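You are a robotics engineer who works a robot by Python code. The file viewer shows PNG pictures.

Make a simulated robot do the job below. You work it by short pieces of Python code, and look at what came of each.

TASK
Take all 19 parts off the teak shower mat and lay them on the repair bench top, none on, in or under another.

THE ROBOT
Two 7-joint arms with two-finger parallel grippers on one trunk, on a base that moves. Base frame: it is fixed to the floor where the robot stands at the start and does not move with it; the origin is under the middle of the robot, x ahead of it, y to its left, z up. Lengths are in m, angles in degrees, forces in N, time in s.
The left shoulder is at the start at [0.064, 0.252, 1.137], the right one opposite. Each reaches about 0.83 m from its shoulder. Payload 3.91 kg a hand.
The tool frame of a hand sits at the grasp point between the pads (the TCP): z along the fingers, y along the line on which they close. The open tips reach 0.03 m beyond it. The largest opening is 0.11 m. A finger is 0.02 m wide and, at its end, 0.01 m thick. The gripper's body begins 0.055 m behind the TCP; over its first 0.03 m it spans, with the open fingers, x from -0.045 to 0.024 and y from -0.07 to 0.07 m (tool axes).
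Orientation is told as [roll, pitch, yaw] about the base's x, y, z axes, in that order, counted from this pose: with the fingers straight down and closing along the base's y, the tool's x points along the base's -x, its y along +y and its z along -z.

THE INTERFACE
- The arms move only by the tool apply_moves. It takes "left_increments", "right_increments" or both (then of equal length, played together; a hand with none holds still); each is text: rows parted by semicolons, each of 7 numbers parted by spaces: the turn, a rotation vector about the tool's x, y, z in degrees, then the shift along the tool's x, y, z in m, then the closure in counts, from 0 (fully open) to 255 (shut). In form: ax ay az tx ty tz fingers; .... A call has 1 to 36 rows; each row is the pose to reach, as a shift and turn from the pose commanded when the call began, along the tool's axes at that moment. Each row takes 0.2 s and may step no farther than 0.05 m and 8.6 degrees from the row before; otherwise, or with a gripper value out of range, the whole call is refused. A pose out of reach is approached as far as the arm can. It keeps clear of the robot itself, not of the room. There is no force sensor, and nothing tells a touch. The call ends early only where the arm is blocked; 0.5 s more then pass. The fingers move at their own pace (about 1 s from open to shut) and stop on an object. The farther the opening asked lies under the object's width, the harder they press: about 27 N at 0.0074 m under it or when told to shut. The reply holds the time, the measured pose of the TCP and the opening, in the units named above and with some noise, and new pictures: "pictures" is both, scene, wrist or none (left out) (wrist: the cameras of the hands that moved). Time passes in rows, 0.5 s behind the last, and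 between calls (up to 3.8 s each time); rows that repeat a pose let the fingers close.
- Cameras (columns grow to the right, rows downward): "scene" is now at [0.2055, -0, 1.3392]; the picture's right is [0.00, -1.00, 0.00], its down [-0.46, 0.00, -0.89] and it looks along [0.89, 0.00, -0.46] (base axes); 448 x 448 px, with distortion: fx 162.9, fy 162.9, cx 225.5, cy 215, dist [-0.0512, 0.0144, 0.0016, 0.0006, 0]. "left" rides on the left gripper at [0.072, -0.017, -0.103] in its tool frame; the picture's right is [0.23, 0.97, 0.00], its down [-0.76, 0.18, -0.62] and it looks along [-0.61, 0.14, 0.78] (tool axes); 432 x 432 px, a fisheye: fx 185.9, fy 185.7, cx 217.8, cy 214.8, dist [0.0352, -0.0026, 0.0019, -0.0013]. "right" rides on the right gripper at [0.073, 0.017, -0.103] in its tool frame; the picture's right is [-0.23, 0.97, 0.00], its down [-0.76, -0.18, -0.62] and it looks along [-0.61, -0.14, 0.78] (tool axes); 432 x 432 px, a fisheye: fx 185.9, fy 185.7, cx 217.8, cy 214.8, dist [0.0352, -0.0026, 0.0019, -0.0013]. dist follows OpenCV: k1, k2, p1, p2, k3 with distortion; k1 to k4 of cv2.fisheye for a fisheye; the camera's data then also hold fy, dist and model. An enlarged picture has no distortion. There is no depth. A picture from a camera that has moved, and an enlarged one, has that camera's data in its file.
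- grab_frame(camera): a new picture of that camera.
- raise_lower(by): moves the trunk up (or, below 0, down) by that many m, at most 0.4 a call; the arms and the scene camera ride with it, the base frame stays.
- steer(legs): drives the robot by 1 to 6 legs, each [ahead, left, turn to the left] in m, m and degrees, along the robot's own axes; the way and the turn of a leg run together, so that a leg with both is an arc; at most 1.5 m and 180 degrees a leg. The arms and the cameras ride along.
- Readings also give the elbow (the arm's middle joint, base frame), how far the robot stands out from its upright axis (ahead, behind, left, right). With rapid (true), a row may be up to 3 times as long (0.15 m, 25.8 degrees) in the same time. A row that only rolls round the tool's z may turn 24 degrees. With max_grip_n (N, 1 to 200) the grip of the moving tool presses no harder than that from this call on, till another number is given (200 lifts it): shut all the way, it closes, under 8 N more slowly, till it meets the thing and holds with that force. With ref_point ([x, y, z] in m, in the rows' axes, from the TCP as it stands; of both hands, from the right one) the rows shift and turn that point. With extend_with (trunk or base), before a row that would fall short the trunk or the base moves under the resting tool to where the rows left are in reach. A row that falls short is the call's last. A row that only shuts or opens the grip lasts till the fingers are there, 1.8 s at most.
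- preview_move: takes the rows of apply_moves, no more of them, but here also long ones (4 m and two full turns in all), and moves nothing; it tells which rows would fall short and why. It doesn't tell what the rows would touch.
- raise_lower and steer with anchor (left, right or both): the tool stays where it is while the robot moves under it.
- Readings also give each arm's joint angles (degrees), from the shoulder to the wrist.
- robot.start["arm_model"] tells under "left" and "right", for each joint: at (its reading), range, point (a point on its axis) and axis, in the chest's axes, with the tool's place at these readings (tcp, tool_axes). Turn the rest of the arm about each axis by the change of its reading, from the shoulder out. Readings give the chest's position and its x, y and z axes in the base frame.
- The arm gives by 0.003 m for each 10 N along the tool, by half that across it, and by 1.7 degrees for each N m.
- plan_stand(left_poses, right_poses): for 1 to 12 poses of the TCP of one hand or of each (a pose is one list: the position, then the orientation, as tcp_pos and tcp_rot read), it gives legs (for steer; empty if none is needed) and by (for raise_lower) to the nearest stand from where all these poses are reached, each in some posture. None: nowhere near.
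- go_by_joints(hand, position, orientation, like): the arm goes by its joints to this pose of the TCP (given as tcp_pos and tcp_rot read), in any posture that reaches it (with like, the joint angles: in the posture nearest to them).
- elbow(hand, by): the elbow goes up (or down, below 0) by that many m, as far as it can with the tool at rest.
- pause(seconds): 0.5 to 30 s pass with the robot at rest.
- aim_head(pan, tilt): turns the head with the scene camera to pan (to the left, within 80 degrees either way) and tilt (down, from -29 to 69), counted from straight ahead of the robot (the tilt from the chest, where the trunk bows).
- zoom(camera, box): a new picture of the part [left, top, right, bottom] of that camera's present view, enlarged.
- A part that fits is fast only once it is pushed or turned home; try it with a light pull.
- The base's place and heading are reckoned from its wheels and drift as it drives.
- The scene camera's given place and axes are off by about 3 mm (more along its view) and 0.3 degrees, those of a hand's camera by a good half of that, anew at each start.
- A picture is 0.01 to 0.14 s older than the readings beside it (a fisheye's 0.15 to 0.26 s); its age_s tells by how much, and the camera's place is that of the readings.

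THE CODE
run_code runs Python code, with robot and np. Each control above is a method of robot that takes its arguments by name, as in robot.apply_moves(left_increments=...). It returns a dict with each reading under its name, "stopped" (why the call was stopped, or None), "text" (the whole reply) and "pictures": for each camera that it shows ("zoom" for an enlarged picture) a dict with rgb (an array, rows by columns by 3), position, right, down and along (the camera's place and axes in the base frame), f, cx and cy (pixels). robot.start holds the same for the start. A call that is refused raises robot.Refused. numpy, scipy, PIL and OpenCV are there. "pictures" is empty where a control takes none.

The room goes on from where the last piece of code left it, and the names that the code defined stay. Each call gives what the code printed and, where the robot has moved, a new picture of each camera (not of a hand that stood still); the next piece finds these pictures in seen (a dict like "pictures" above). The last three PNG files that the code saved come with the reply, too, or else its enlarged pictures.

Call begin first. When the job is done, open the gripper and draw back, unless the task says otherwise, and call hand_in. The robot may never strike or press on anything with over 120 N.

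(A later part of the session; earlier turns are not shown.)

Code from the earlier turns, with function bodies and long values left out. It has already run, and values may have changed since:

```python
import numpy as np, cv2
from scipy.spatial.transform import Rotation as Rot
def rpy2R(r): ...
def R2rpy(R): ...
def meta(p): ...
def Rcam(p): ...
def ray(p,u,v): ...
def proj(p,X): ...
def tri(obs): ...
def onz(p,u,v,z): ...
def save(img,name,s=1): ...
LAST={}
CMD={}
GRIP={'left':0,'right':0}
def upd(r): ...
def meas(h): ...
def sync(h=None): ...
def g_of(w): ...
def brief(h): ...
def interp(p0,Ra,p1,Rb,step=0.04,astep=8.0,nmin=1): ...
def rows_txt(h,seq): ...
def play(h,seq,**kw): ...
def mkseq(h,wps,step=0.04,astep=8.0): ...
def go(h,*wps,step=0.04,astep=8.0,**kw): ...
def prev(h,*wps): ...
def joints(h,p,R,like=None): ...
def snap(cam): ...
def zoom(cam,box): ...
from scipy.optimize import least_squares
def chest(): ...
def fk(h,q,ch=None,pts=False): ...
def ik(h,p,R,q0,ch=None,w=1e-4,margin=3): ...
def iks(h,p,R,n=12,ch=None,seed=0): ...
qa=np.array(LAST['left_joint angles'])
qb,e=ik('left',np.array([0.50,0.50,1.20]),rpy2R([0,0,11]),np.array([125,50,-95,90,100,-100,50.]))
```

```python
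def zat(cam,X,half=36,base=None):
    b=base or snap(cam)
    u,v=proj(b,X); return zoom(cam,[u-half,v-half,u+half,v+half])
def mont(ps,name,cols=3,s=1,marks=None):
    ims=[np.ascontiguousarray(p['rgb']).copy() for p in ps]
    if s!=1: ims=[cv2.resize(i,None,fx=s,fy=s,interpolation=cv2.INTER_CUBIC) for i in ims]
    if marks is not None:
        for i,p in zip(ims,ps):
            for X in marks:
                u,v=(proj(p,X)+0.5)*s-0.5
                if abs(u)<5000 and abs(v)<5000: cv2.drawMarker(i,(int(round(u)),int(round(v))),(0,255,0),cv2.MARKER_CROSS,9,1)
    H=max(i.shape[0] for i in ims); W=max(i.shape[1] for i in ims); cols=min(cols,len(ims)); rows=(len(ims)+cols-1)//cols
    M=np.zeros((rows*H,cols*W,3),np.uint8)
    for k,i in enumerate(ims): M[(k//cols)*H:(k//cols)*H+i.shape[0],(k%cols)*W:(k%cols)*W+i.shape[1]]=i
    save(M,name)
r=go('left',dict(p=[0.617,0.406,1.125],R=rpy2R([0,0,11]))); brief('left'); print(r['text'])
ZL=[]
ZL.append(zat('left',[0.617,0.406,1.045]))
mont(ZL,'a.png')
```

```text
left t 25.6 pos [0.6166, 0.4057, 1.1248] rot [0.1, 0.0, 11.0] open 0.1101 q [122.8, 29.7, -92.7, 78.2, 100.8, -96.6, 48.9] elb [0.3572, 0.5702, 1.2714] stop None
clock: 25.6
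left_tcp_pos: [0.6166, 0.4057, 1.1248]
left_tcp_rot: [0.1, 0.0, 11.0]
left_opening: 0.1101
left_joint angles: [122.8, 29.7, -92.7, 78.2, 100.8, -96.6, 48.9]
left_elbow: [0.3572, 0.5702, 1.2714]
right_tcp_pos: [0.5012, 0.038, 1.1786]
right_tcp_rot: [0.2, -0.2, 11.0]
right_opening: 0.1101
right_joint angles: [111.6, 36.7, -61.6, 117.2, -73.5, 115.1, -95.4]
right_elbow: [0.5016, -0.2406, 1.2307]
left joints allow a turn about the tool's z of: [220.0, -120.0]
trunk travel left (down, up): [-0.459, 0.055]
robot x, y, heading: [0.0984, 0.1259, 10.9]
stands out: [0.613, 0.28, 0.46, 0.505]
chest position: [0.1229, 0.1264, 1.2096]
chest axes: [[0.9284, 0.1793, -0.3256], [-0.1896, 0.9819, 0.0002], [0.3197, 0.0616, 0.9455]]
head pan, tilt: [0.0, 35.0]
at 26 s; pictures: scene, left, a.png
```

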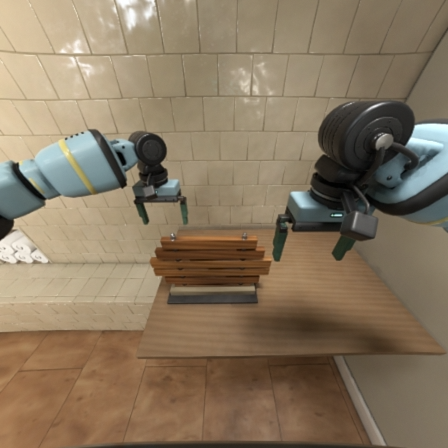

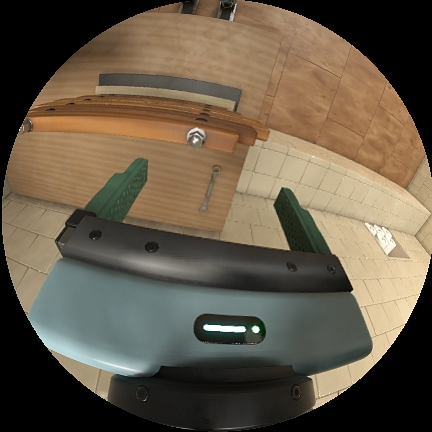

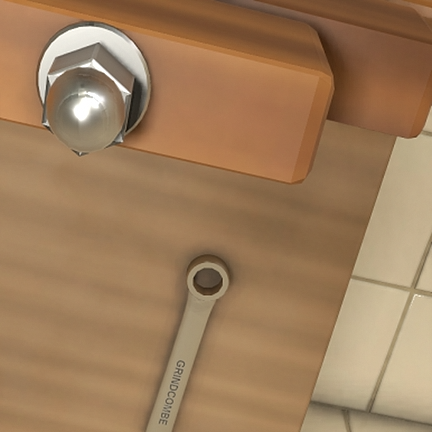

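```python
X=onz(ZL[0],93,78,1.035); print(X)
NL=X.copy()
for yaw in (11,-49,-109,71):
    r=go('left',dict(p=[X[0],X[1],1.12],R=rpy2R([0,0,yaw])),astep=8); brief('left')
    ZL.append(zat('left',X+[0,0,0.008]))
mont(ZL[1:],'a.png',cols=2)
```

```text
[0.6033 0.3752 1.035 ]
left t 26.3 pos [0.6035, 0.3741, 1.1213] rot [0.2, -0.1, 11.0] open 0.1101 q [123.7, 28.5, -93.4, 83.0, 102.0, -95.1, 54.7] elb [0.3608, 0.5645, 1.2783] stop None
left t 28.2 pos [0.6042, 0.3755, 1.1199] rot [0.0, 0.1, -49.2] open 0.1101 q [120.3, 28.4, -89.0, 82.4, 99.0, -97.7, -5.5] elb [0.3652, 0.5662, 1.2643] stop None
left t 30.1 pos [0.6028, 0.3753, 1.12] rot [0.0, 0.0, -109.0] open 0.1101 q [119.0, 28.5, -86.6, 82.7, 97.7, -99.2, -64.8] elb [0.3652, 0.5641, 1.2573] stop None
!! None ['left hand out of reach, approached as far as the arm can: row 15 (row 15: joint 7 at its end (1 is at the shoulder); short by 0.0 m and 9.0 degrees)']
left t 33.5 pos [0.6023, 0.3749, 1.1192] rot [-0.2, -0.2, 142.6] open 0.1101 q [110.6, 27.1, -73.7, 82.7, 89.0, -107.1, -172.6] elb [0.3739, 0.5607, 1.2211] stop None
at 34 s; pictures: scene, left, a.png
```

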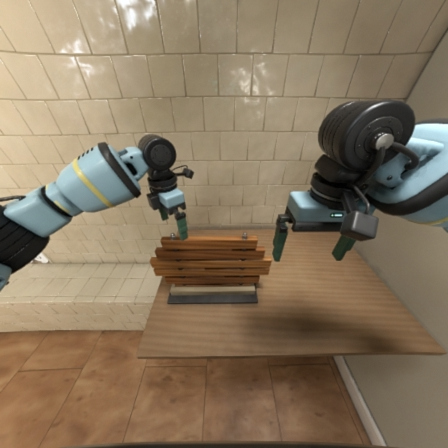

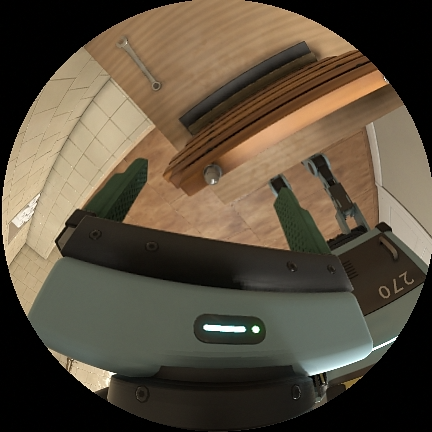

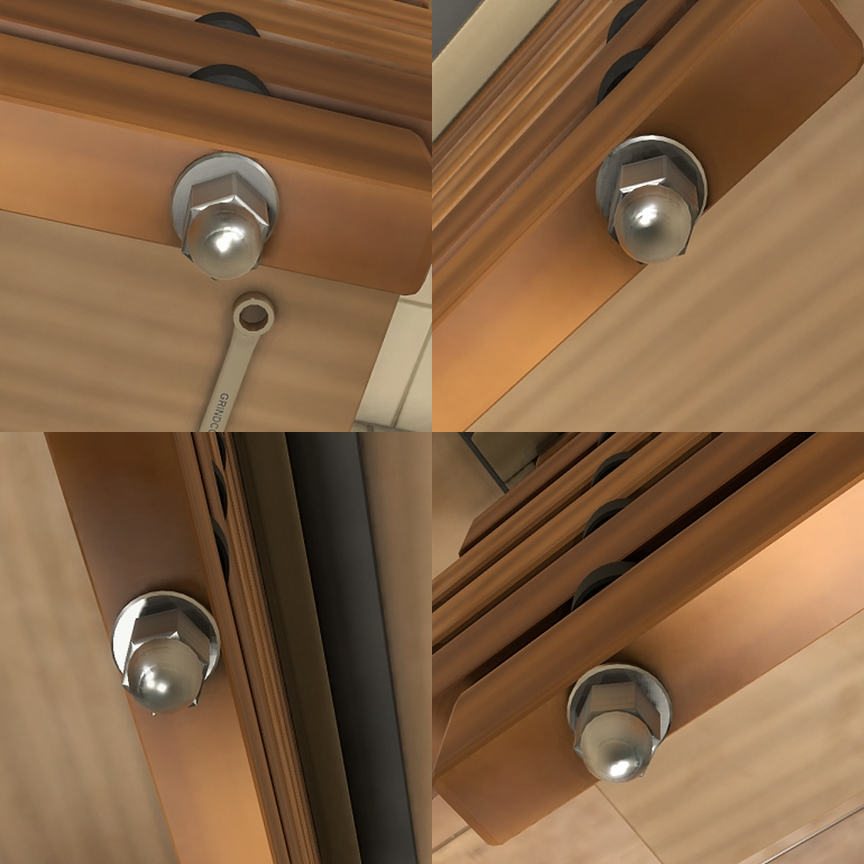

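```python
X,e=tri([(ZL[0],94,76),(ZL[1],225.5,205.5),(ZL[2],219.5,190),(ZL[3],165.5,213),(ZL[4],187.5,282)]); print(X,e)
TH=np.radians(11.0)
U=np.array([np.cos(TH),np.sin(TH),0]); V=np.array([-np.sin(TH),np.cos(TH),0]); Z=np.array([0,0,1.])
def ortho(p,C,half=0.02,n=400,ax=None,grid=0.005,circ=()):
    # picture: right = a, up = b
    a,b=ax or (-V,U)
    s=(np.arange(n)-(n-1)/2)/(n/2)*half
    P=np.array(C)[None,None]+s[None,:,None]*a[None,None]-s[:,None,None]*b[None,None]
    uv=proj(p,P.reshape(-1,3)).reshape(n,n,2).astype(np.float32)
    im=cv2.remap(np.ascontiguousarray(p['rgb']),uv[...,0],uv[...,1],cv2.INTER_CUBIC)
    k=n/2/half
    if grid:
        m=int(half/grid)
        for i in range(-m,m+1):
            for j in range(-m,m+1):
                c=(int(round((n-1)/2+i*grid*k)),int(round((n-1)/2+j*grid*k)))
                if i==0 and j==0: cv2.drawMarker(im,c,(0,255,0),cv2.MARKER_CROSS,11,1)
                else: cv2.circle(im,c,1,(0,255,255),-1)
    for r in circ: cv2.circle(im,(int((n-1)/2*16),int((n-1)/2*16)),int(r*k*16),(0,255,0),1,cv2.LINE_AA,4)
    return {'rgb':im}
mont([ortho(p,X,circ=[0.0105]) for p in ZL],'a.png',cols=3)
```

```text
[0.5973 0.3789 1.0453] [0.0045, 0.0048, 0.0019, 0.003, 0.0051]
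at 34 s; pictures: a.png
```

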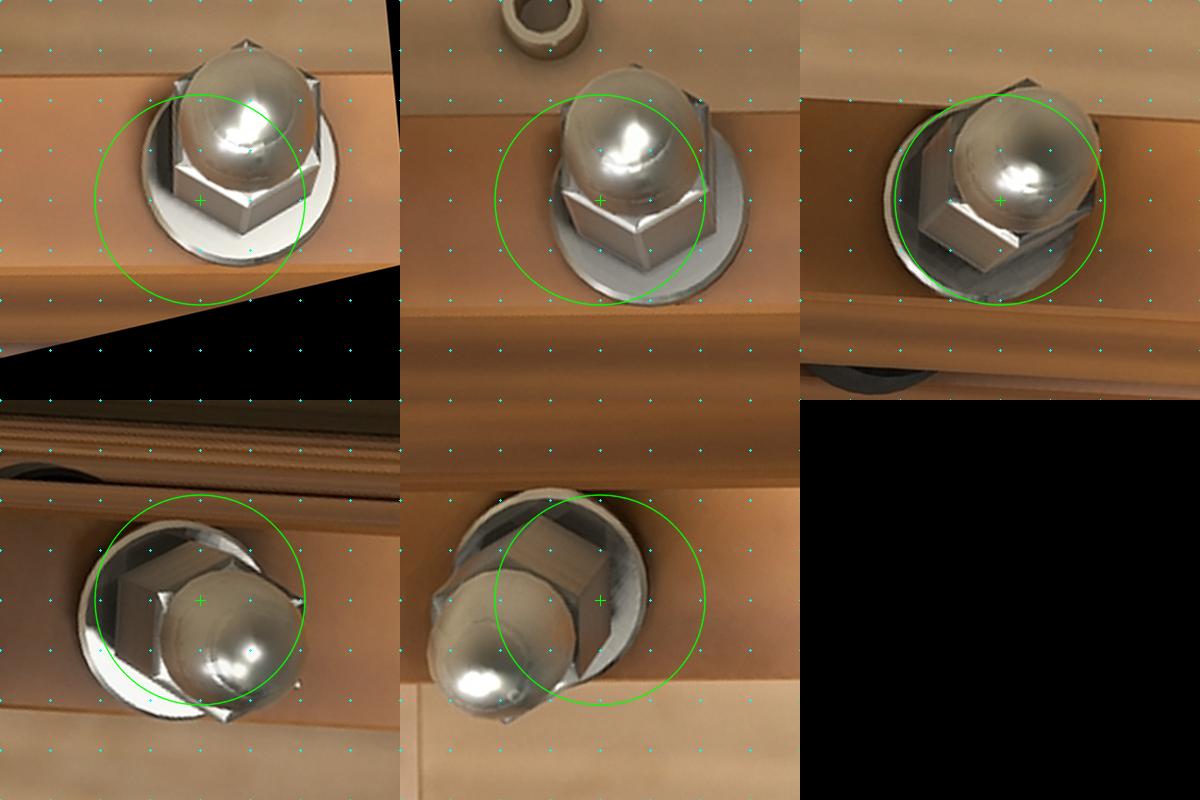

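```python
def Rz(a): return Rot.from_euler('z',a,degrees=True).as_matrix()
def spin(h,deg,dz=0.0,astep=20,g=None,p=None,**kw):
    # turn about the vertical (counter-clockwise from above is +), in calls of at most 160 degrees
    n=int(np.ceil(abs(deg)/160)) or 1
    for i in range(n):
        p0,Ra=CMD[h]; m=int(np.ceil(abs(deg)/n/astep)) or 1; gg=GRIP[h] if g is None else g
        seq=[(p0+Z*dz/n*j/m,Rz(deg/n*j/m)@Ra,gg) for j in range(1,m+1)]
        r=play(h,seq,**kw)
        if r.get('bad'): return r
    return r
def wait(t=0.7): return upd(robot.pause(seconds=t))
X=np.array([0.5973,0.3789,1.0453])
go('left',dict(p=[X[0],X[1],1.12],R=rpy2R([0,0,146])))
ZL=[]
for i in range(4):
    wait(1.0); brief('left'); ZL.append(zat('left',X+[0,0,0.005]))
    if i<3: spin('left',90 if i!=0 else 45+90-90)
mont([ortho(p,X,circ=[0.010]) for p in ZL],'a.png',cols=2)
```

```text
left t 35.2 pos [0.5977, 0.3793, 1.1214] rot [0.2, 0.3, 146.0] open 0.1101 q [111.1, 28.5, -74.7, 84.2, 90.4, -106.2, -169.0] elb [0.367, 0.5654, 1.2238] stop None
left t 37.3 pos [0.5972, 0.3792, 1.1213] rot [0.2, 0.0, -168.6] open 0.1101 q [113.6, 29.1, -78.7, 84.3, 93.0, -103.7, -123.7] elb [0.3672, 0.5695, 1.2344] stop None
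left t 39.7 pos [0.5975, 0.378, 1.1217] rot [-0.1, 0.0, -78.9] open 0.1101 q [116.2, 29.2, -81.6, 84.2, 95.0, -102.4, -33.9] elb [0.3643, 0.568, 1.245] stop None
left t 42.1 pos [0.5991, 0.378, 1.1206] rot [0.2, 0.1, 11.2] open 0.1101 q [116.5, 29.2, -83.1, 83.9, 95.5, -101.3, 55.8] elb [0.3641, 0.5696, 1.2481] stop None
at 42 s; pictures: scene, left, a.png
```

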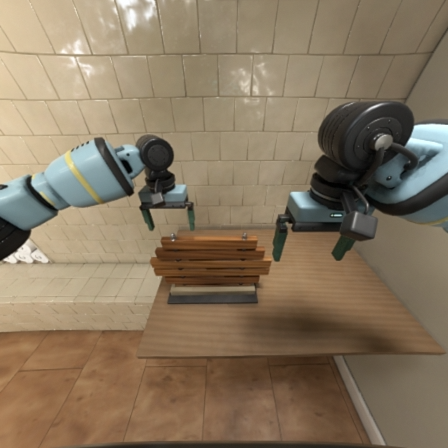

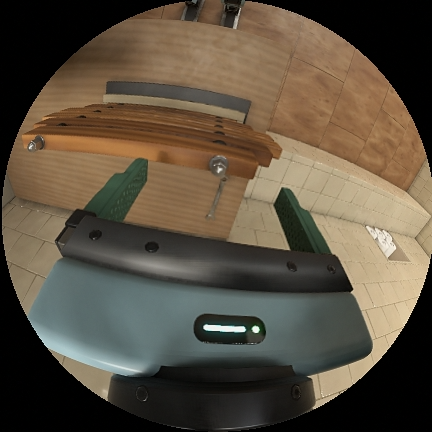

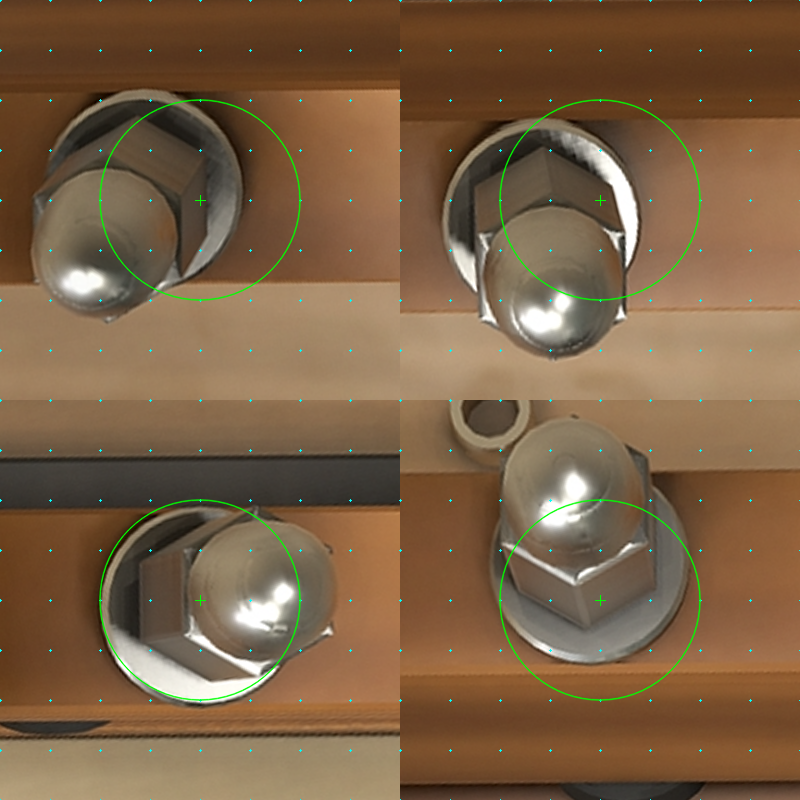

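```python
X=X+0.00345*V+0.001*U
for du,dv,dz in [(-0.05,0.05,0),(-0.05,-0.05,0),(0.04,-0.05,0.0),(0.04,0.05,0.0),(0,0,-0.015)]:
    go('left',dict(p=np.r_[X[:2],1.12+dz]+du*U+dv*V,R=rpy2R([0,0,11])))
    wait(1.0); brief('left'); ZL.append(zat('left',X+[0,0,0.005]))
mont([ortho(p,X,circ=[0.010],n=400) for p in ZL[4:]],'a.png',cols=3)
F1=zoom('left',[110,145,182,217]); F2=zoom('left',[255,170,327,242])
p,R=meas('left')
pts=[p+R@np.array([sx*0.01,sy*w,0.03]) for sx in(-1,1) for sy in (-1,1) for w in (0.055,0.065)]
mont([F1,F2],'b.png',marks=pts)
```

```text
left t 43.9 pos [0.5401, 0.4212, 1.1203] rot [0.2, 0.1, 11.2] open 0.1101 q [117.2, 41.6, -82.8, 99.1, 98.1, -101.6, 58.8] elb [0.3191, 0.6238, 1.246] stop None
left t 45.9 pos [0.5598, 0.3233, 1.1205] rot [0.2, 0.1, 11.2] open 0.1101 q [118.1, 27.3, -83.4, 93.9, 98.7, -100.1, 67.9] elb [0.3683, 0.5597, 1.2499] stop None
left t 47.9 pos [0.6497, 0.3409, 1.1212] rot [0.0, 0.0, 11.1] open 0.1101 q [117.4, 17.4, -84.0, 66.8, 93.8, -100.8, 50.4] elb [0.3992, 0.5073, 1.2512] stop None
left t 50.0 pos [0.6276, 0.4385, 1.1221] rot [0.0, 0.0, 11.1] open 0.1101 q [117.2, 30.8, -83.8, 74.1, 93.8, -101.8, 44.1] elb [0.3582, 0.5774, 1.247] stop None
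left t 51.8 pos [0.5967, 0.3821, 1.1084] rot [0.0, 0.0, 11.1] open 0.1101 q [116.7, 30.2, -84.6, 85.2, 95.6, -99.7, 55.9] elb [0.3604, 0.5744, 1.2427] stop None
at 52 s; pictures: scene, left, a.png, b.png
```

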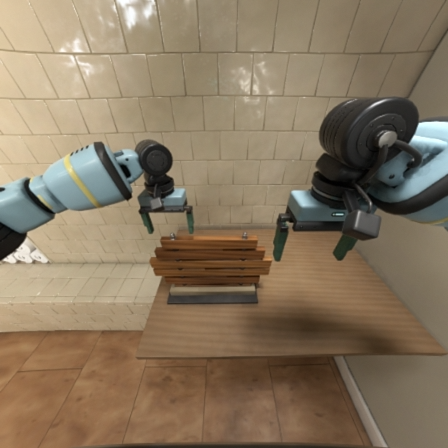

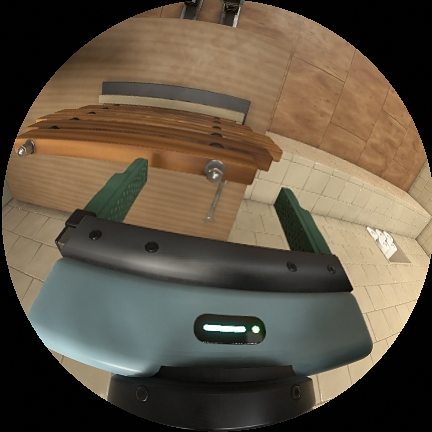

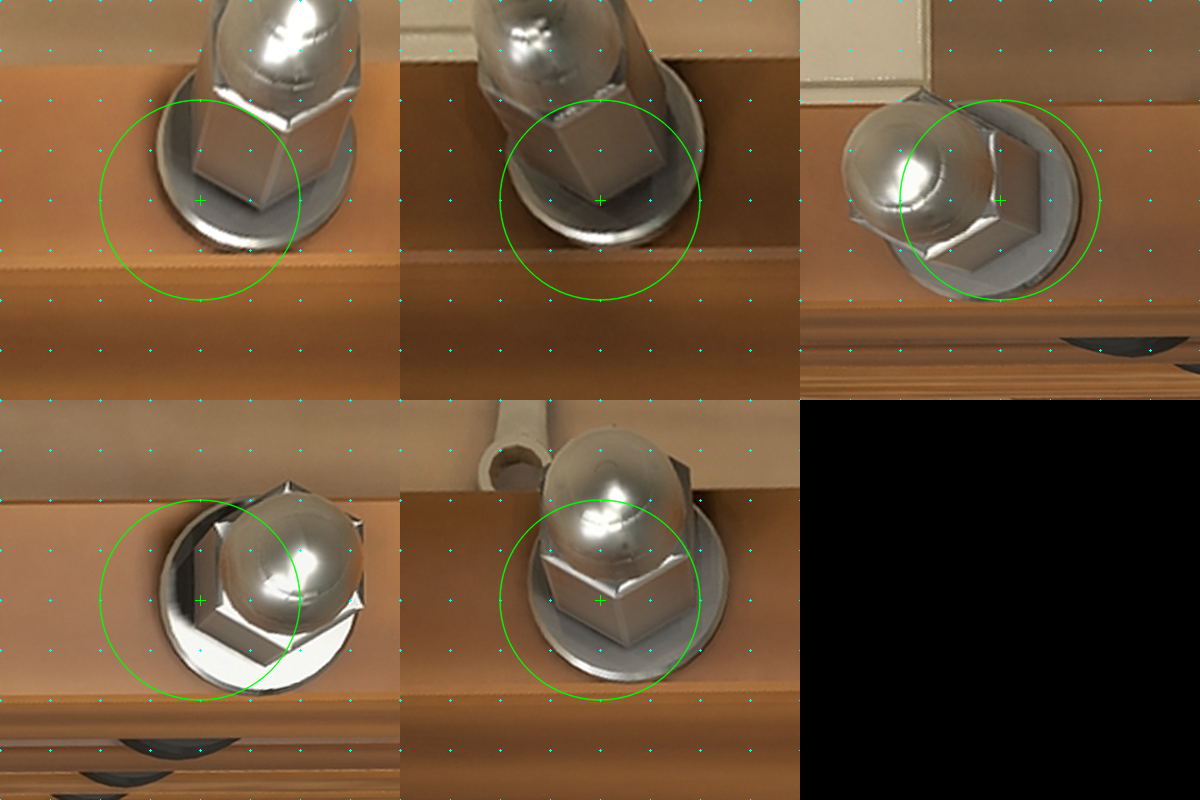

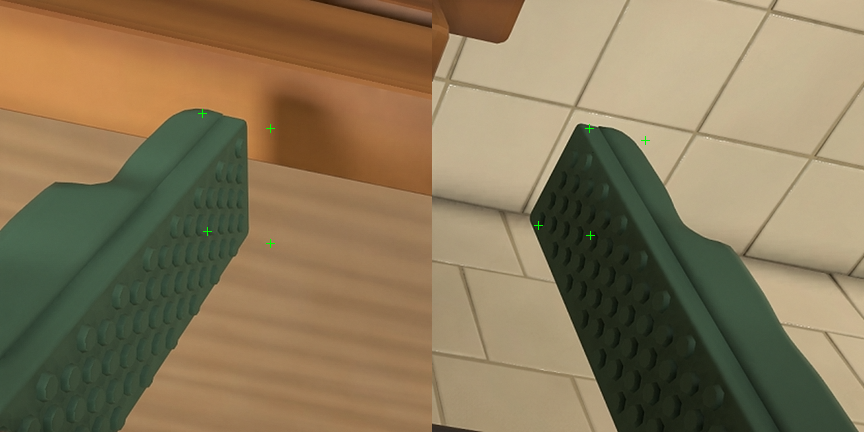

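```python
CAMT={'left':(np.array([0.072,-0.017,-0.103]),None),'right':(np.array([0.073,0.017,-0.103]),None)}
def opx(C,px,py,half=0.02,n=400,ax=None):
    a,b=ax or (-V,U); k=n/2/half
    return np.array(C)+a*(px-(n-1)/2)/k-b*(py-(n-1)/2)/k
def corr(p,x):
    q=dict(p); Rc=Rcam(p); q['position']=np.array(p['position'])+Rc@x[:3]; Rn=Rc@Rot.from_rotvec(x[3:6]).as_matrix()
    q['right'],q['down'],q['along']=Rn.T; return q
X0=np.array([0.5973,0.3789,1.0453])
obs=[(p,proj(p,opx(X0,*c))) for p,c in zip(ZL[:4],[(143,191),(141,222),(203,207),(190,158)])]
obs+=[(p,proj(p,opx(X,*c))) for p,c in zip(ZL[4:],[(258,142),(207,137),(180,198),(260,192),(229,175)])]
pF,RF=meas('left')
fo=[(F1,(246,121),[0.01,-0.0555,0.03]),(F1,(248,236),[-0.01,-0.0555,0.03]),(F2,(147,124),[0.01,0.0555,0.03]),(F2,(98,218),[-0.01,0.0555,0.03])]
def perp(p,uv,P):
    o,d=ray(p,*uv); return np.cross(d,P-o)
def f(x,wf):
    r=[perp(corr(p,x),uv,x[6:9])/0.0007 for p,uv in obs]
    r+=[wf*perp(corr(p,x),uv,pF+RF@np.array(t))/0.001 for p,uv,t in fo]
    r+=[x[:3]/0.0018,x[3:6]/np.radians(0.18)]
    return np.concatenate(r)
for wf in (0,1):
    s=least_squares(f,np.r_[np.zeros(6),X],args=(wf,),x_scale=1e-3); x=s.x
    print(wf,'t',x[:3],'tool',RF.T@Rcam(F1)@x[:3],'rot',np.degrees(x[3:6]),'X',x[6:],'res',np.round(np.linalg.norm(s.fun[:39].reshape(-1,3),axis=1),1))
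CAL={'left':x[:6].copy(),'right':np.zeros(6),'scene':np.zeros(6)}; WL=x[6:].copy()
mont([ortho(corr(p,CAL['left']),WL,circ=[0.009],half=0.015,n=300) for p in ZL],'a.png',cols=3)
```

```text
0 t [0.0022 0.0015 0.0012] tool [-0.0014  0.0026  0.    ] rot [-0.0807  0.1015 -0.0735] X [0.5978 0.3818 1.0561] res [1.1 1.4 0.6 0.3 0.3 1.4 2.  0.6 1.2 0.  0.  0.  0. ]
1 t [0.0022 0.0007 0.0019] tool [-0.0012  0.0026  0.001 ] rot [-0.082   0.0981 -0.055 ] X [0.5978 0.3818 1.0547] res [1.2 1.4 0.5 0.2 0.1 1.4 2.1 0.6 1.2 0.6 0.3 0.5 0.3]
at 52 s; pictures: a.png
```

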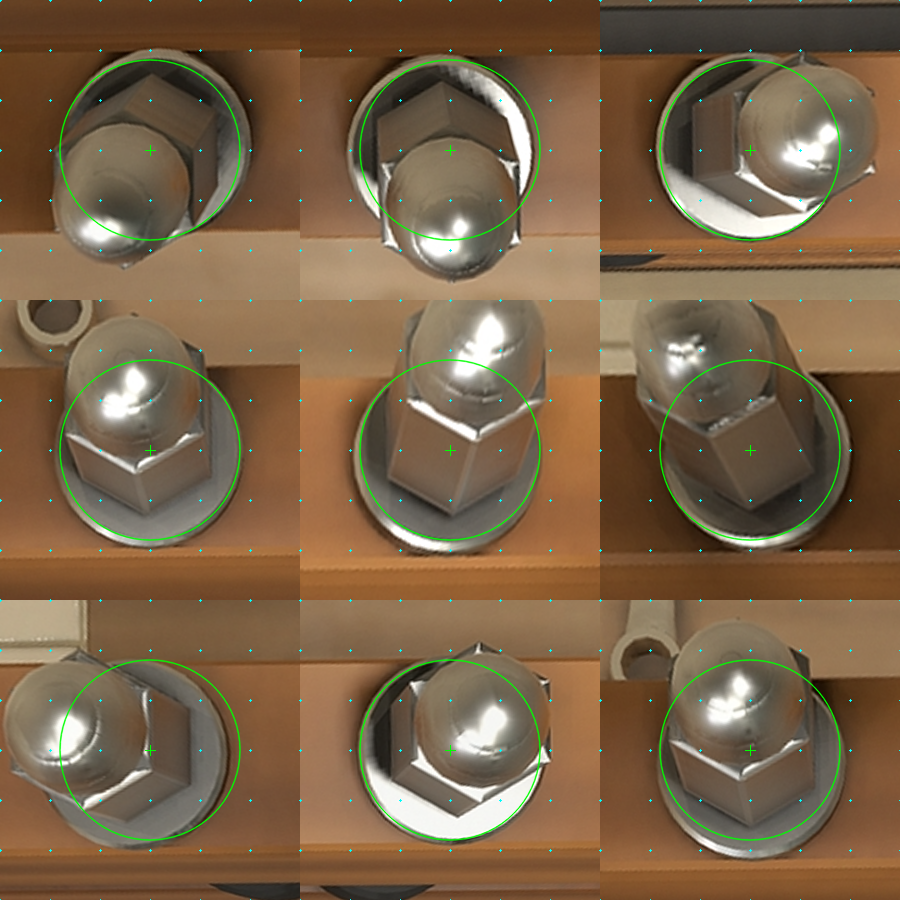

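```python
P=[]
for i in range(8):
    wait(0.5); P.append(LAST['left_tcp_pos']+LAST['left_tcp_rot']+LAST['chest position']+[LAST['left_opening']])
P=np.array(P); print(P, P.mean(0),P.std(0),CMD['left'][0],R2rpy(CMD['left'][1]))
b=snap('left'); print(meta(b))
Xr=onz(corr(b,CAL['left']),30,146,1.055); print(Xr,np.linalg.norm(Xr-WL))
zz=zat('left',Xr,base=b)
mont([zz,ortho(corr(zz,CAL['left']),Xr,half=0.03)],'a.png')
```

```text
[[ 0.5967  0.3822  1.1084  0.      0.     11.1     0.1243  0.1254  1.2069  0.1101]
 [ 0.5967  0.3822  1.1084  0.      0.     11.1     0.1243  0.1254  1.2069  0.1101]
 [ 0.5967  0.3822  1.1084  0.      0.     11.1     0.1243  0.1254  1.2069  0.1101]
 [ 0.5967  0.3822  1.1084  0.      0.     11.1     0.1243  0.1254  1.2069  0.1101]
 [ 0.5967  0.3822  1.1084  0.      0.     11.1     0.1243  0.1254  1.2069  0.1101]
 [ 0.5967  0.3822  1.1084  0.      0.     11.1     0.1243  0.1254  1.2069  0.1101]
 [ 0.5967  0.3822  1.1084  0.      0.     11.1     0.1243  0.1254  1.2069  0.1101]
 [ 0.5967  0.3822  1.1084  0.      0.     11.1     0.1243  0.1254  1.2069  0.1101]] [ 0.5967  0.3822  1.1084  0.      0.     11.1     0.1243  0.1254  1.2069  0.1101] [0. 0. 0. 0. 0. 0. 0. 0. 0. 0.] [0.5976 0.3825 1.105 ] [ 0.  0. 11.]
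{'position': [0.53, 0.3513, 1.2107], 'right': [-0.4117, 0.9114, 0.0016], 'down': [0.7136, 0.3213, 0.6225], 'along': [0.5668, 0.2574, -0.7826], 'f': 185.9, 'cx': 217.8, 'cy': 214.8, 'fy': 185.7, 'dist': [0.0352, -0.0026, 0.0019, -0.0013], 'model': 'fisheye', 'age_s': 0.221}
[0.6395 0.1682 1.055 ] 0.21760274185193795
Traceback (most recent call last):
  File "code20", line 7, in <module>
    zz=zat('left',Xr,base=b)
  File "code14", line 3, in zat
    u,v=proj(b,X); return zoom(cam,[u-half,v-half,u+half,v+half])
                          ~~~~^^^^^^^^^^^^^^^^^^^^^^^^^^^^^^^^^^^
Refused: -4 is not a number from 0 to 432
at 56 s; pictures: scene
```

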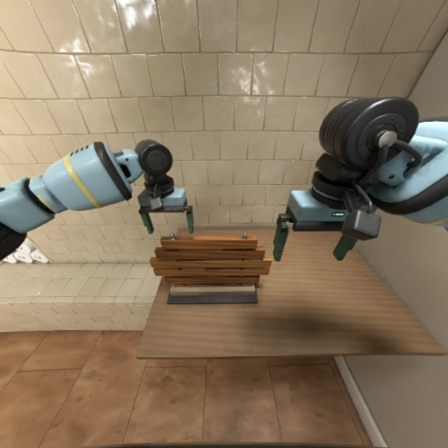

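```python
def zat(cam,X,half=36,base=None):
    b=base or snap(cam); W=b['rgb'].shape[0]
    u,v=proj(corr(b,CAL[cam]),X); u=np.clip(u,half,W-half); v=np.clip(v,half,W-half)
    return corr(zoom(cam,[u-half,v-half,u+half,v+half]),CAL[cam])
def fine(h,p,R=None,tol=0.0006,atol=0.4,it=4,step=0.04,verbose=False,**kw):
    p=np.array(p,float); R=CMD[h][1] if R is None else R
    for i in range(it):
        r=go(h,dict(p=p,R=R),dict(),step=step,**kw)
        if r.get('bad'): return False
        pm,Rm=meas(h); e=np.linalg.norm(pm-p); ea=np.degrees(Rot.from_matrix(Rm.T@R).magnitude())
        if verbose: print('  err',np.round((pm-p)*1000,1),round(ea,2))
        if (e<tol and ea<atol) or i==it-1: break
        if e>0.01: print('large error',pm-p); return False
        sync(h)
    return e<tol*2
WR=Xr.copy()
spin('left',-180,g=g_of(0.032))
fine('left',WL+Z*0.056,rpy2R([0,0,-169]),verbose=True)
fine('left',WL+Z*0.0325,verbose=True,step=0.01); brief('left')
a=zat('left',WL+Z*0.005); s=zat('scene',WL+Z*0.01,half=20)
mont([a,s],'a.png',marks=[WL])
```

```text
err [-1.1 -0.6  1.8] 0.32
  err [ 1.9  0.7 -1.6] 0.22
  err [ 0.  -0.3  1.2] 0.14
  err [-1.  -0.5 -0.5] 0.51
  err [-0.3 -0.5 -1.3] 0.5
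  err [ 0.4 -0.5  0.8] 0.2
  err [ 0.4 -0.5  0.9] 0.1
  err [-1.2  0.5  0.6] 0.14
left t 63.5 pos [0.5966, 0.3823, 1.0878] rot [0.0, 0.1, -169.1] open 0.0321 q [111.8, 30.5, -81.1, 86.2, 91.6, -100.3, -124.0] elb [0.363, 0.5776, 1.219] stop None
at 64 s; pictures: scene, left, a.png
```

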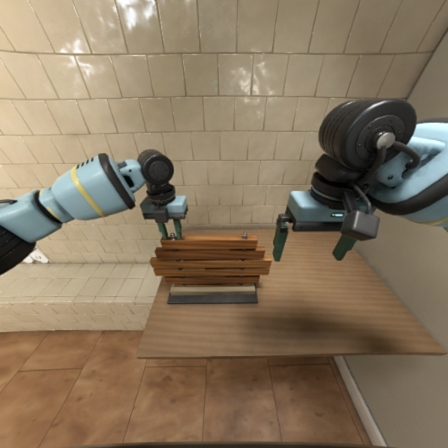

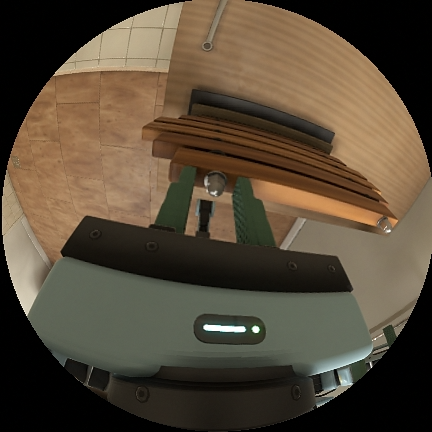

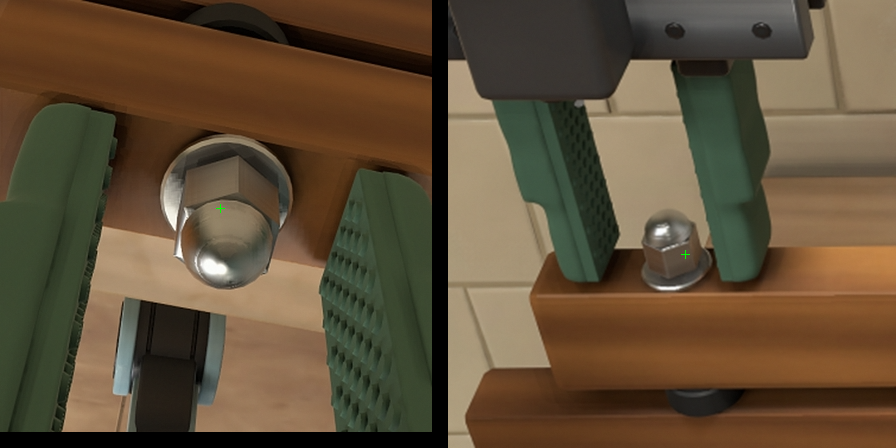

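```python
Xn=onz(a,227,196,1.055); print(Xn-WL, meas('left')[0]-WL, CMD['left'][0]-meas('left')[0])
d=Xn-meas('left')[0]; d[2]=0
go('left',dict(d=d*0.8),dict()); brief('left')
go('left',dict(g=255)); wait(0.5); brief('left')
a0=zat('left',WL+Z*0.005)
for i in range(2):
    spin('left',20,astep=7); wait(0.5); brief('left')
a1=zat('left',WL+Z*0.005); s=zat('scene',WL+Z*0.01,half=20)
mont([a0,a1,s],'a.png')
```

```text
[ 0.0022 -0.0001  0.0003] [-0.0012  0.0005  0.0331] [ 0.0012 -0.0005 -0.0006]
left t 64.2 pos [0.5996, 0.3833, 1.0863] rot [0.1, -0.2, -168.5] open 0.0321 q [111.7, 30.1, -81.1, 85.4, 91.5, -100.3, -123.9] elb [0.3633, 0.5726, 1.2214] stop None
left t 65.5 pos [0.5996, 0.3829, 1.0866] rot [0.1, -0.2, -168.5] open 0.0121 q [111.7, 30.1, -81.1, 85.4, 91.5, -100.3, -123.9] elb [0.3633, 0.5726, 1.2214] stop None
left t 67.2 pos [0.6, 0.3842, 1.0867] rot [0.1, -0.1, -149.1] open 0.0137 q [111.7, 30.2, -81.8, 85.4, 91.7, -99.7, -104.6] elb [0.3617, 0.574, 1.2242] stop None
left t 68.6 pos [0.5996, 0.3836, 1.0863] rot [-0.1, 0.1, -128.9] open 0.0137 q [111.4, 30.2, -81.3, 85.4, 91.4, -100.2, -84.3] elb [0.3602, 0.573, 1.2209] stop None
at 69 s; pictures: scene, left, a.png
```

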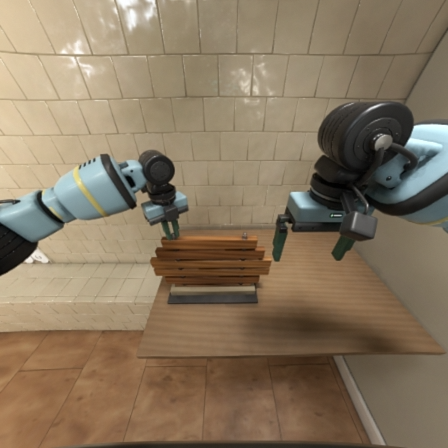

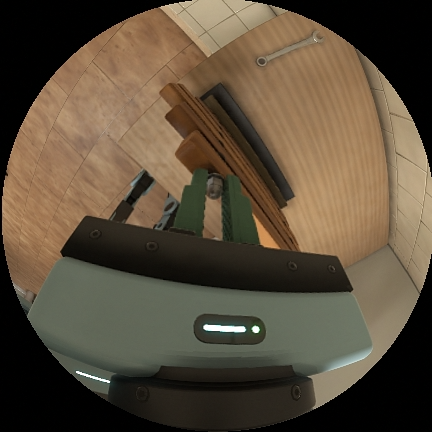

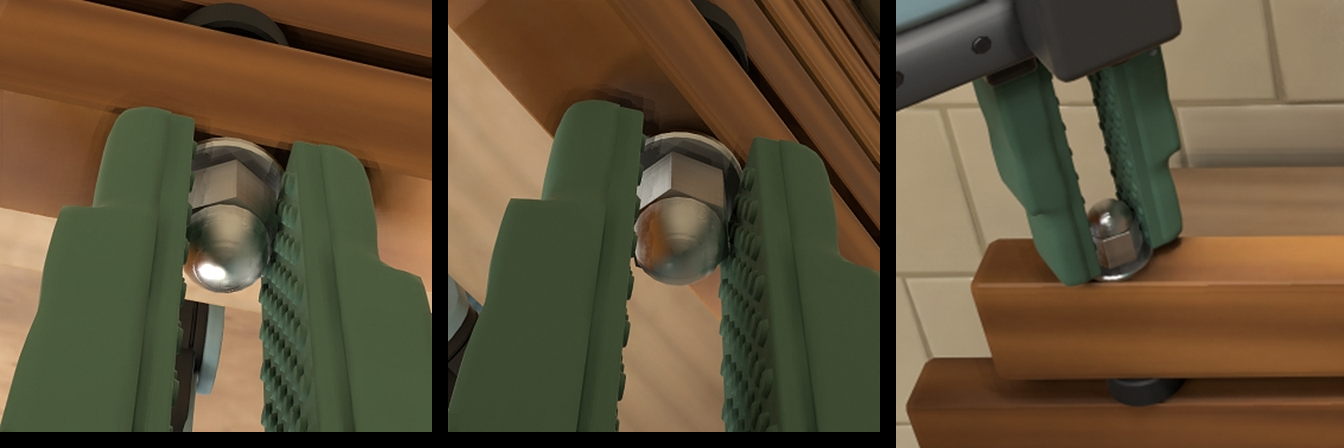

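```python
go('left',dict(g=g_of(0.034))); go('left',dict(d=Z*0.04),step=0.02)
spin('left',140)
wait(0.7); brief('left')
b=snap('left'); n0=zat('left',WL,base=b)
Xs=onz(corr(b,CAL['left']),214,195,0.77); print(Xs, Xs@U, Xs@V)
SP=[]
print(prev('left',dict(p=[0.66,0.48,1.13],R=rpy2R([0,0,11]))))
go('left',dict(p=[0.64,0.50,1.125],R=rpy2R([0,0,11]))); wait(); brief('left')
b=snap('left'); SP.append(zat('left',Xs,half=40,base=b))
mont([ortho(n0,WL),SP[0]],'a.png')
```

```text
left t 72.7 pos [0.6014, 0.3826, 1.1258] rot [-0.2, -0.1, 11.2] open 0.0338 q [117.6, 29.5, -83.6, 83.2, 96.3, -101.1, 55.1] elb [0.3633, 0.569, 1.2497] stop None
[0.8039 0.4643 0.77  ] 0.8777170632144288 0.30236253475481406
every row is in reach
left t 74.7 pos [0.639, 0.501, 1.1251] rot [-0.2, -0.1, 11.2] open 0.0338 q [116.9, 33.1, -84.4, 65.6, 92.3, -101.8, 33.3] elb [0.3482, 0.5859, 1.251] stop None
at 75 s; pictures: scene, left, a.png
```

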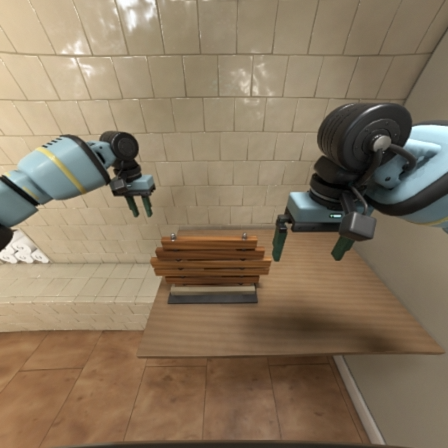

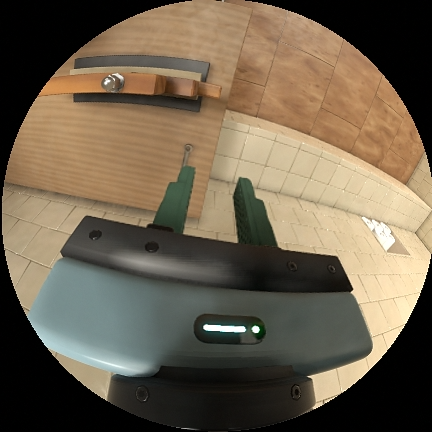

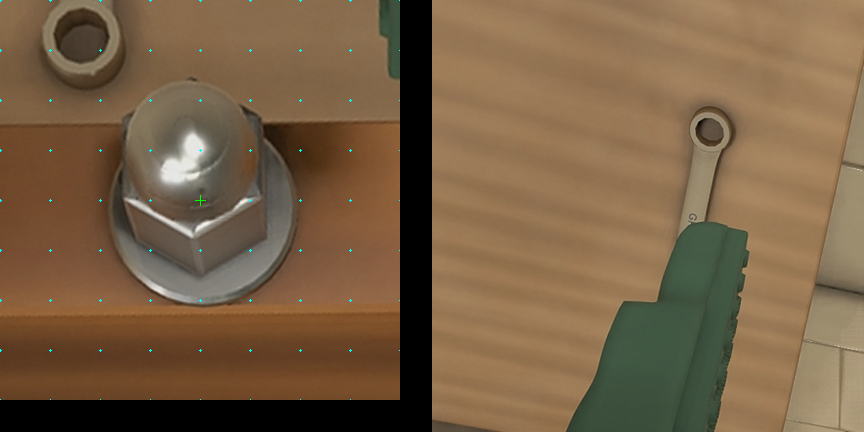

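```python
def B(u,v,z): return u*U+v*V+z*Z
def uvz(p): p=np.array(p); return np.array([p@U,p@V,p[2]])
SP=[];SB=[]
for u,v,z in [(0.72,0.33,1.125),(0.60,0.50,1.08),(0.70,0.17,1.14)]:
    r=go('left',dict(p=B(u,v,max(z,1.125)),g=0),dict(p=B(u,v,z))); wait(); brief('left')
    b=snap('left'); SB.append(corr(b,CAL['left'])); SP.append(zat('left',Xs,half=42,base=b))
    if u==0.60: go('left',dict(p=B(u,v,1.14)))
mont(SP,'a.png'); mont(SB,'b.png',s=1.4)
```

```text
left t 76.5 pos [0.6444, 0.4619, 1.1239] rot [-0.1, 0.0, 11.2] open 0.11 q [117.3, 29.7, -85.4, 66.6, 93.6, -101.1, 37.8] elb [0.3623, 0.5707, 1.2526] stop None
left t 79.3 pos [0.4913, 0.6053, 1.0795] rot [-0.1, 0.0, 11.2] open 0.11 q [112.3, 65.4, -83.5, 98.4, 93.0, -99.3, 33.6] elb [0.2013, 0.6926, 1.219] stop None
left t 83.2 pos [0.6564, 0.3009, 1.1408] rot [-0.1, 0.0, 11.2] open 0.11 q [119.0, 11.1, -84.3, 61.4, 95.3, -101.4, 51.6] elb [0.4053, 0.4759, 1.2664] stop None
at 83 s; pictures: scene, left, a.png, b.png
```

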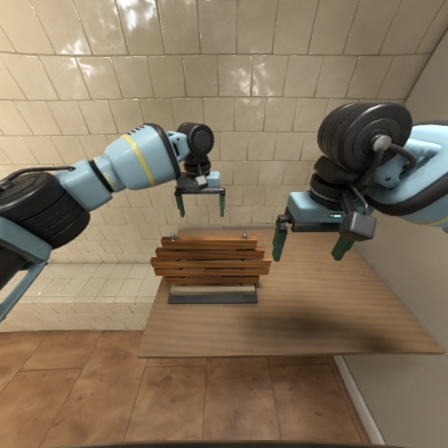

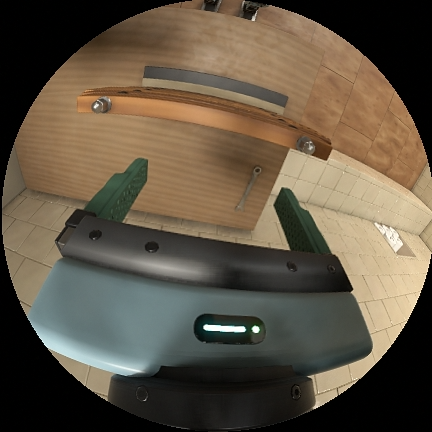

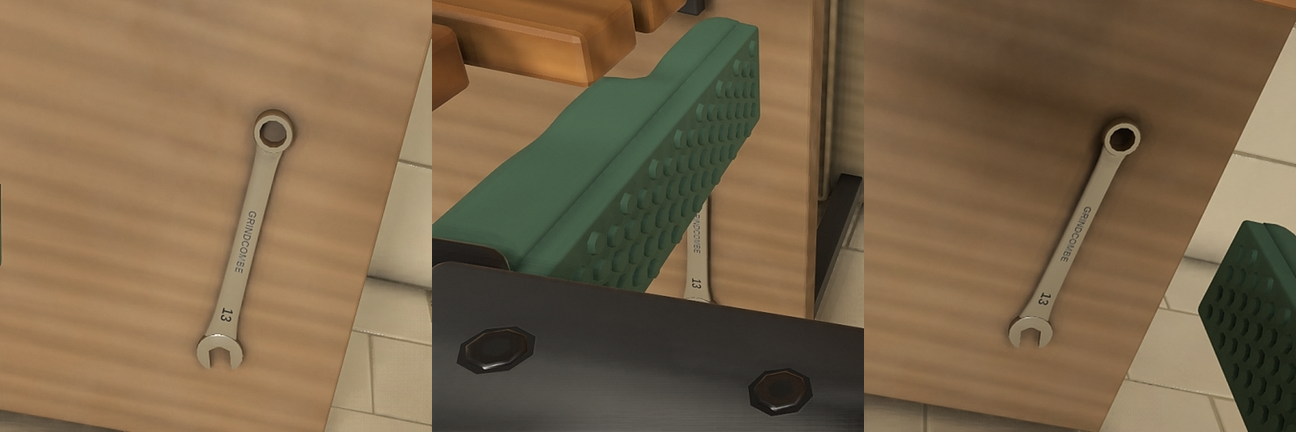

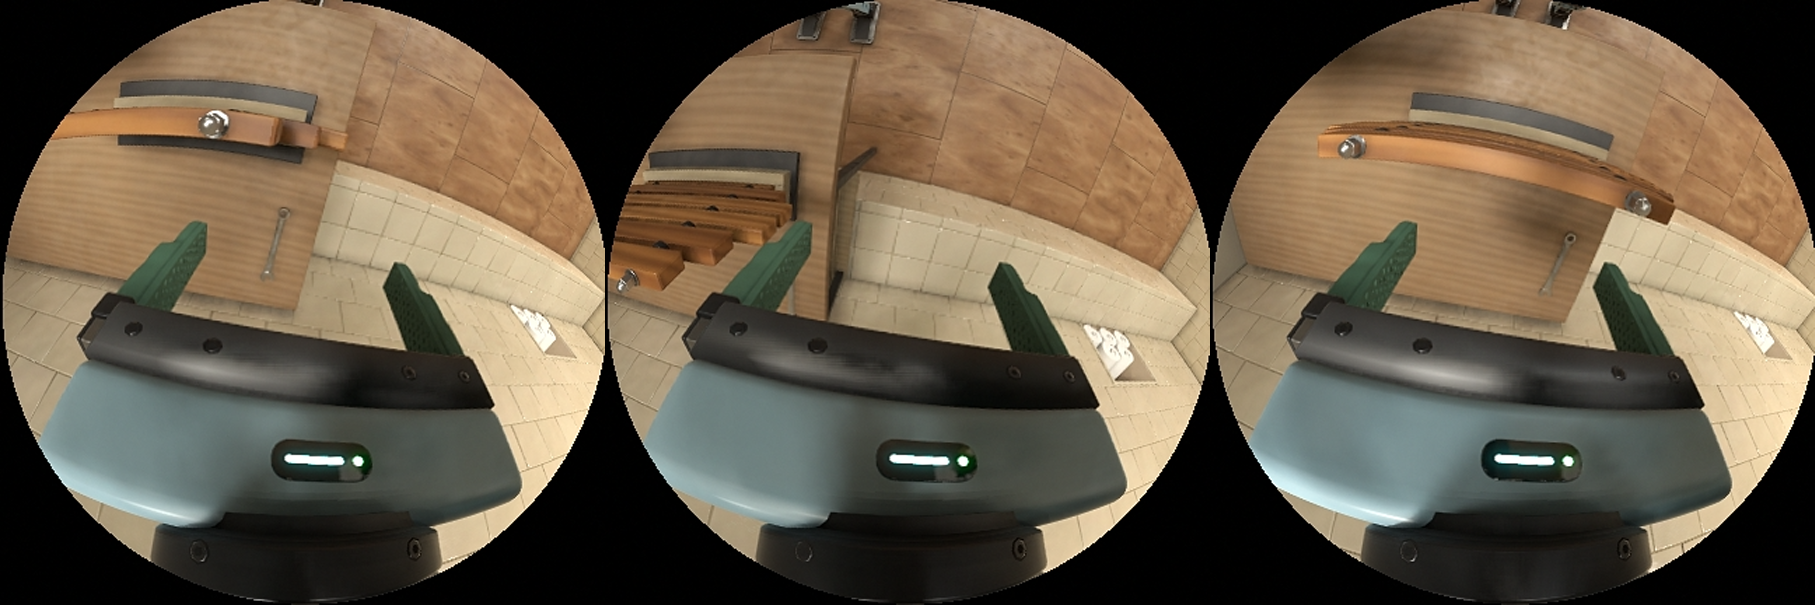

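```python
ring,e=tri([(SP[0],273,133),(SP[2],1121.5-864,138)]); print('ring',uvz(ring),e)
t13,e=tri([(SP[0],226.5,315),(SP[1],696.5-432,284),(SP[2],1044-864,299)]); print('13',uvz(t13),e)
jaw,e=tri([(SP[0],220,349),(SP[2],1030-864,332)]); print('jaw',uvz(jaw),e)
zt=0.765
mont([ortho(SB[0],B(0.73,0.1,zt),half=0.42,n=840,grid=0.05)],'a.png')
go('left',dict(p=B(0.45,0.45,1.14)))
print(prev('left',dict(p=B(0.36,0.62,1.0)),dict(R=rpy2R([0,0,-79]))))
go('left',dict(p=B(0.36,0.62,1.0)),dict(R=rpy2R([0,0,-79]))); wait(); brief('left')
side=corr(snap('left'),CAL['left'])
o=ortho(side,B(0.30,0.22,0.6),half=0.6,n=840,grid=0.1,ax=(U,Z))
mont([o],'b.png')
```

```text
ring [0.8174 0.3164 0.7646] [0.0004, 0.0004]
13 [0.9362 0.3085 0.7659] [0.0004, 0.0015, 0.0013]
jaw [0.9655 0.3083 0.7613] [0.0006, 0.0006]
every row is in reach
left t 90.4 pos [0.2337, 0.6764, 0.9992] rot [-0.2, -0.1, -78.9] open 0.11 q [107.4, 114.6, -90.8, 129.1, 89.1, -87.4, -75.3] elb [-0.0751, 0.6672, 1.2049] stop None
at 90 s; pictures: scene, left, a.png, b.png
```

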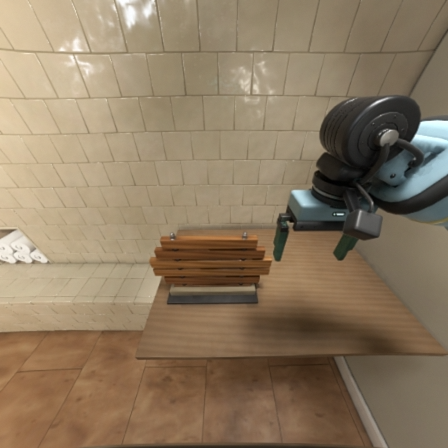

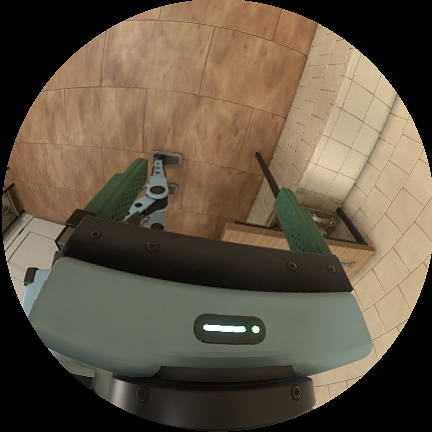

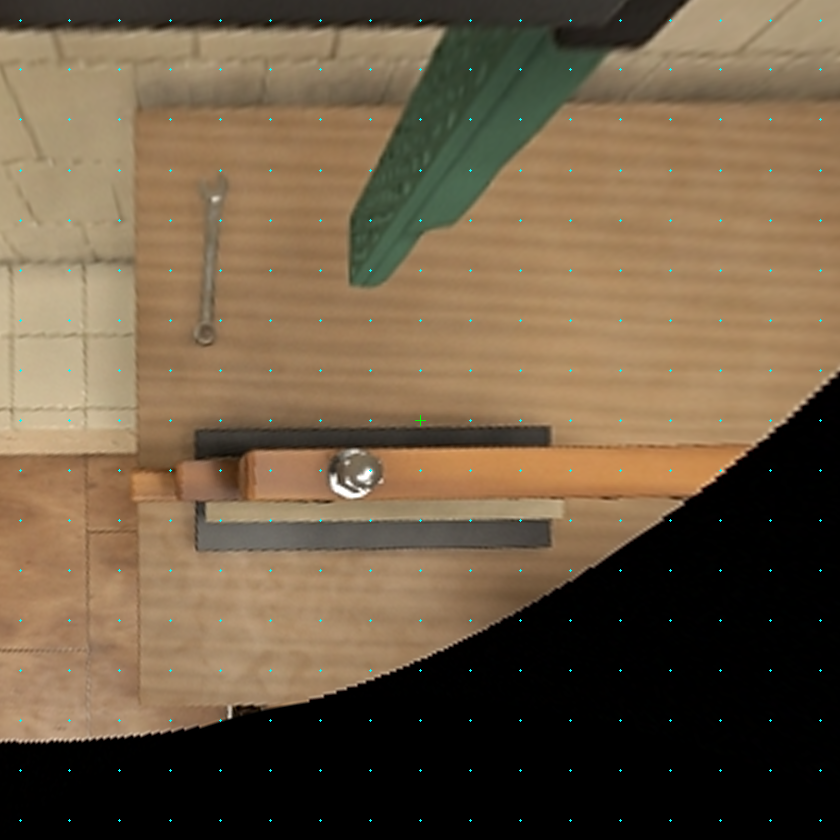

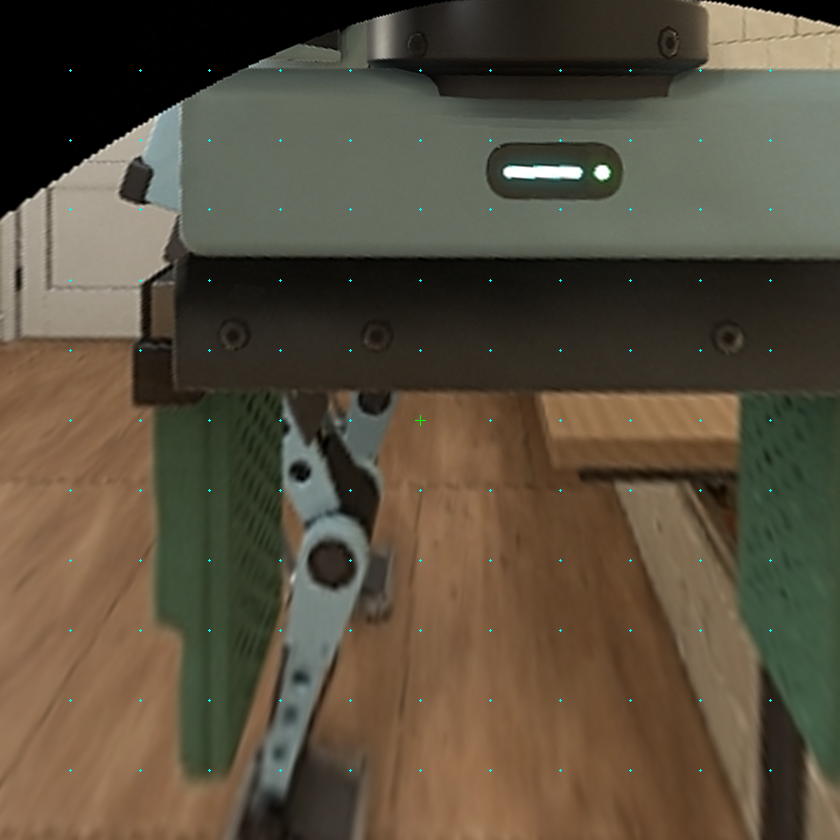

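```python
Rt=rpy2R([0,-50,-79])
print(prev('left',dict(p=B(0.36,0.60,0.95),R=Rt)))
go('left',dict(p=B(0.36,0.60,0.95),R=Rt)); wait(); brief('left')
side=corr(snap('left'),CAL['left'])
o=ortho(side,B(0.30,0.2,0.8),half=0.6,n=840,grid=0.1,ax=(U,Z))
mont([o],'b.png')
```

```text
every row is in reach
left t 92.8 pos [0.2372, 0.6563, 0.9487] rot [0.0, -50.1, -79.0] open 0.11 q [114.4, 109.6, -116.6, 99.9, 134.1, -82.7, -111.1] elb [-0.0503, 0.6761, 1.1791] stop None
at 93 s; pictures: scene, left, b.png
```

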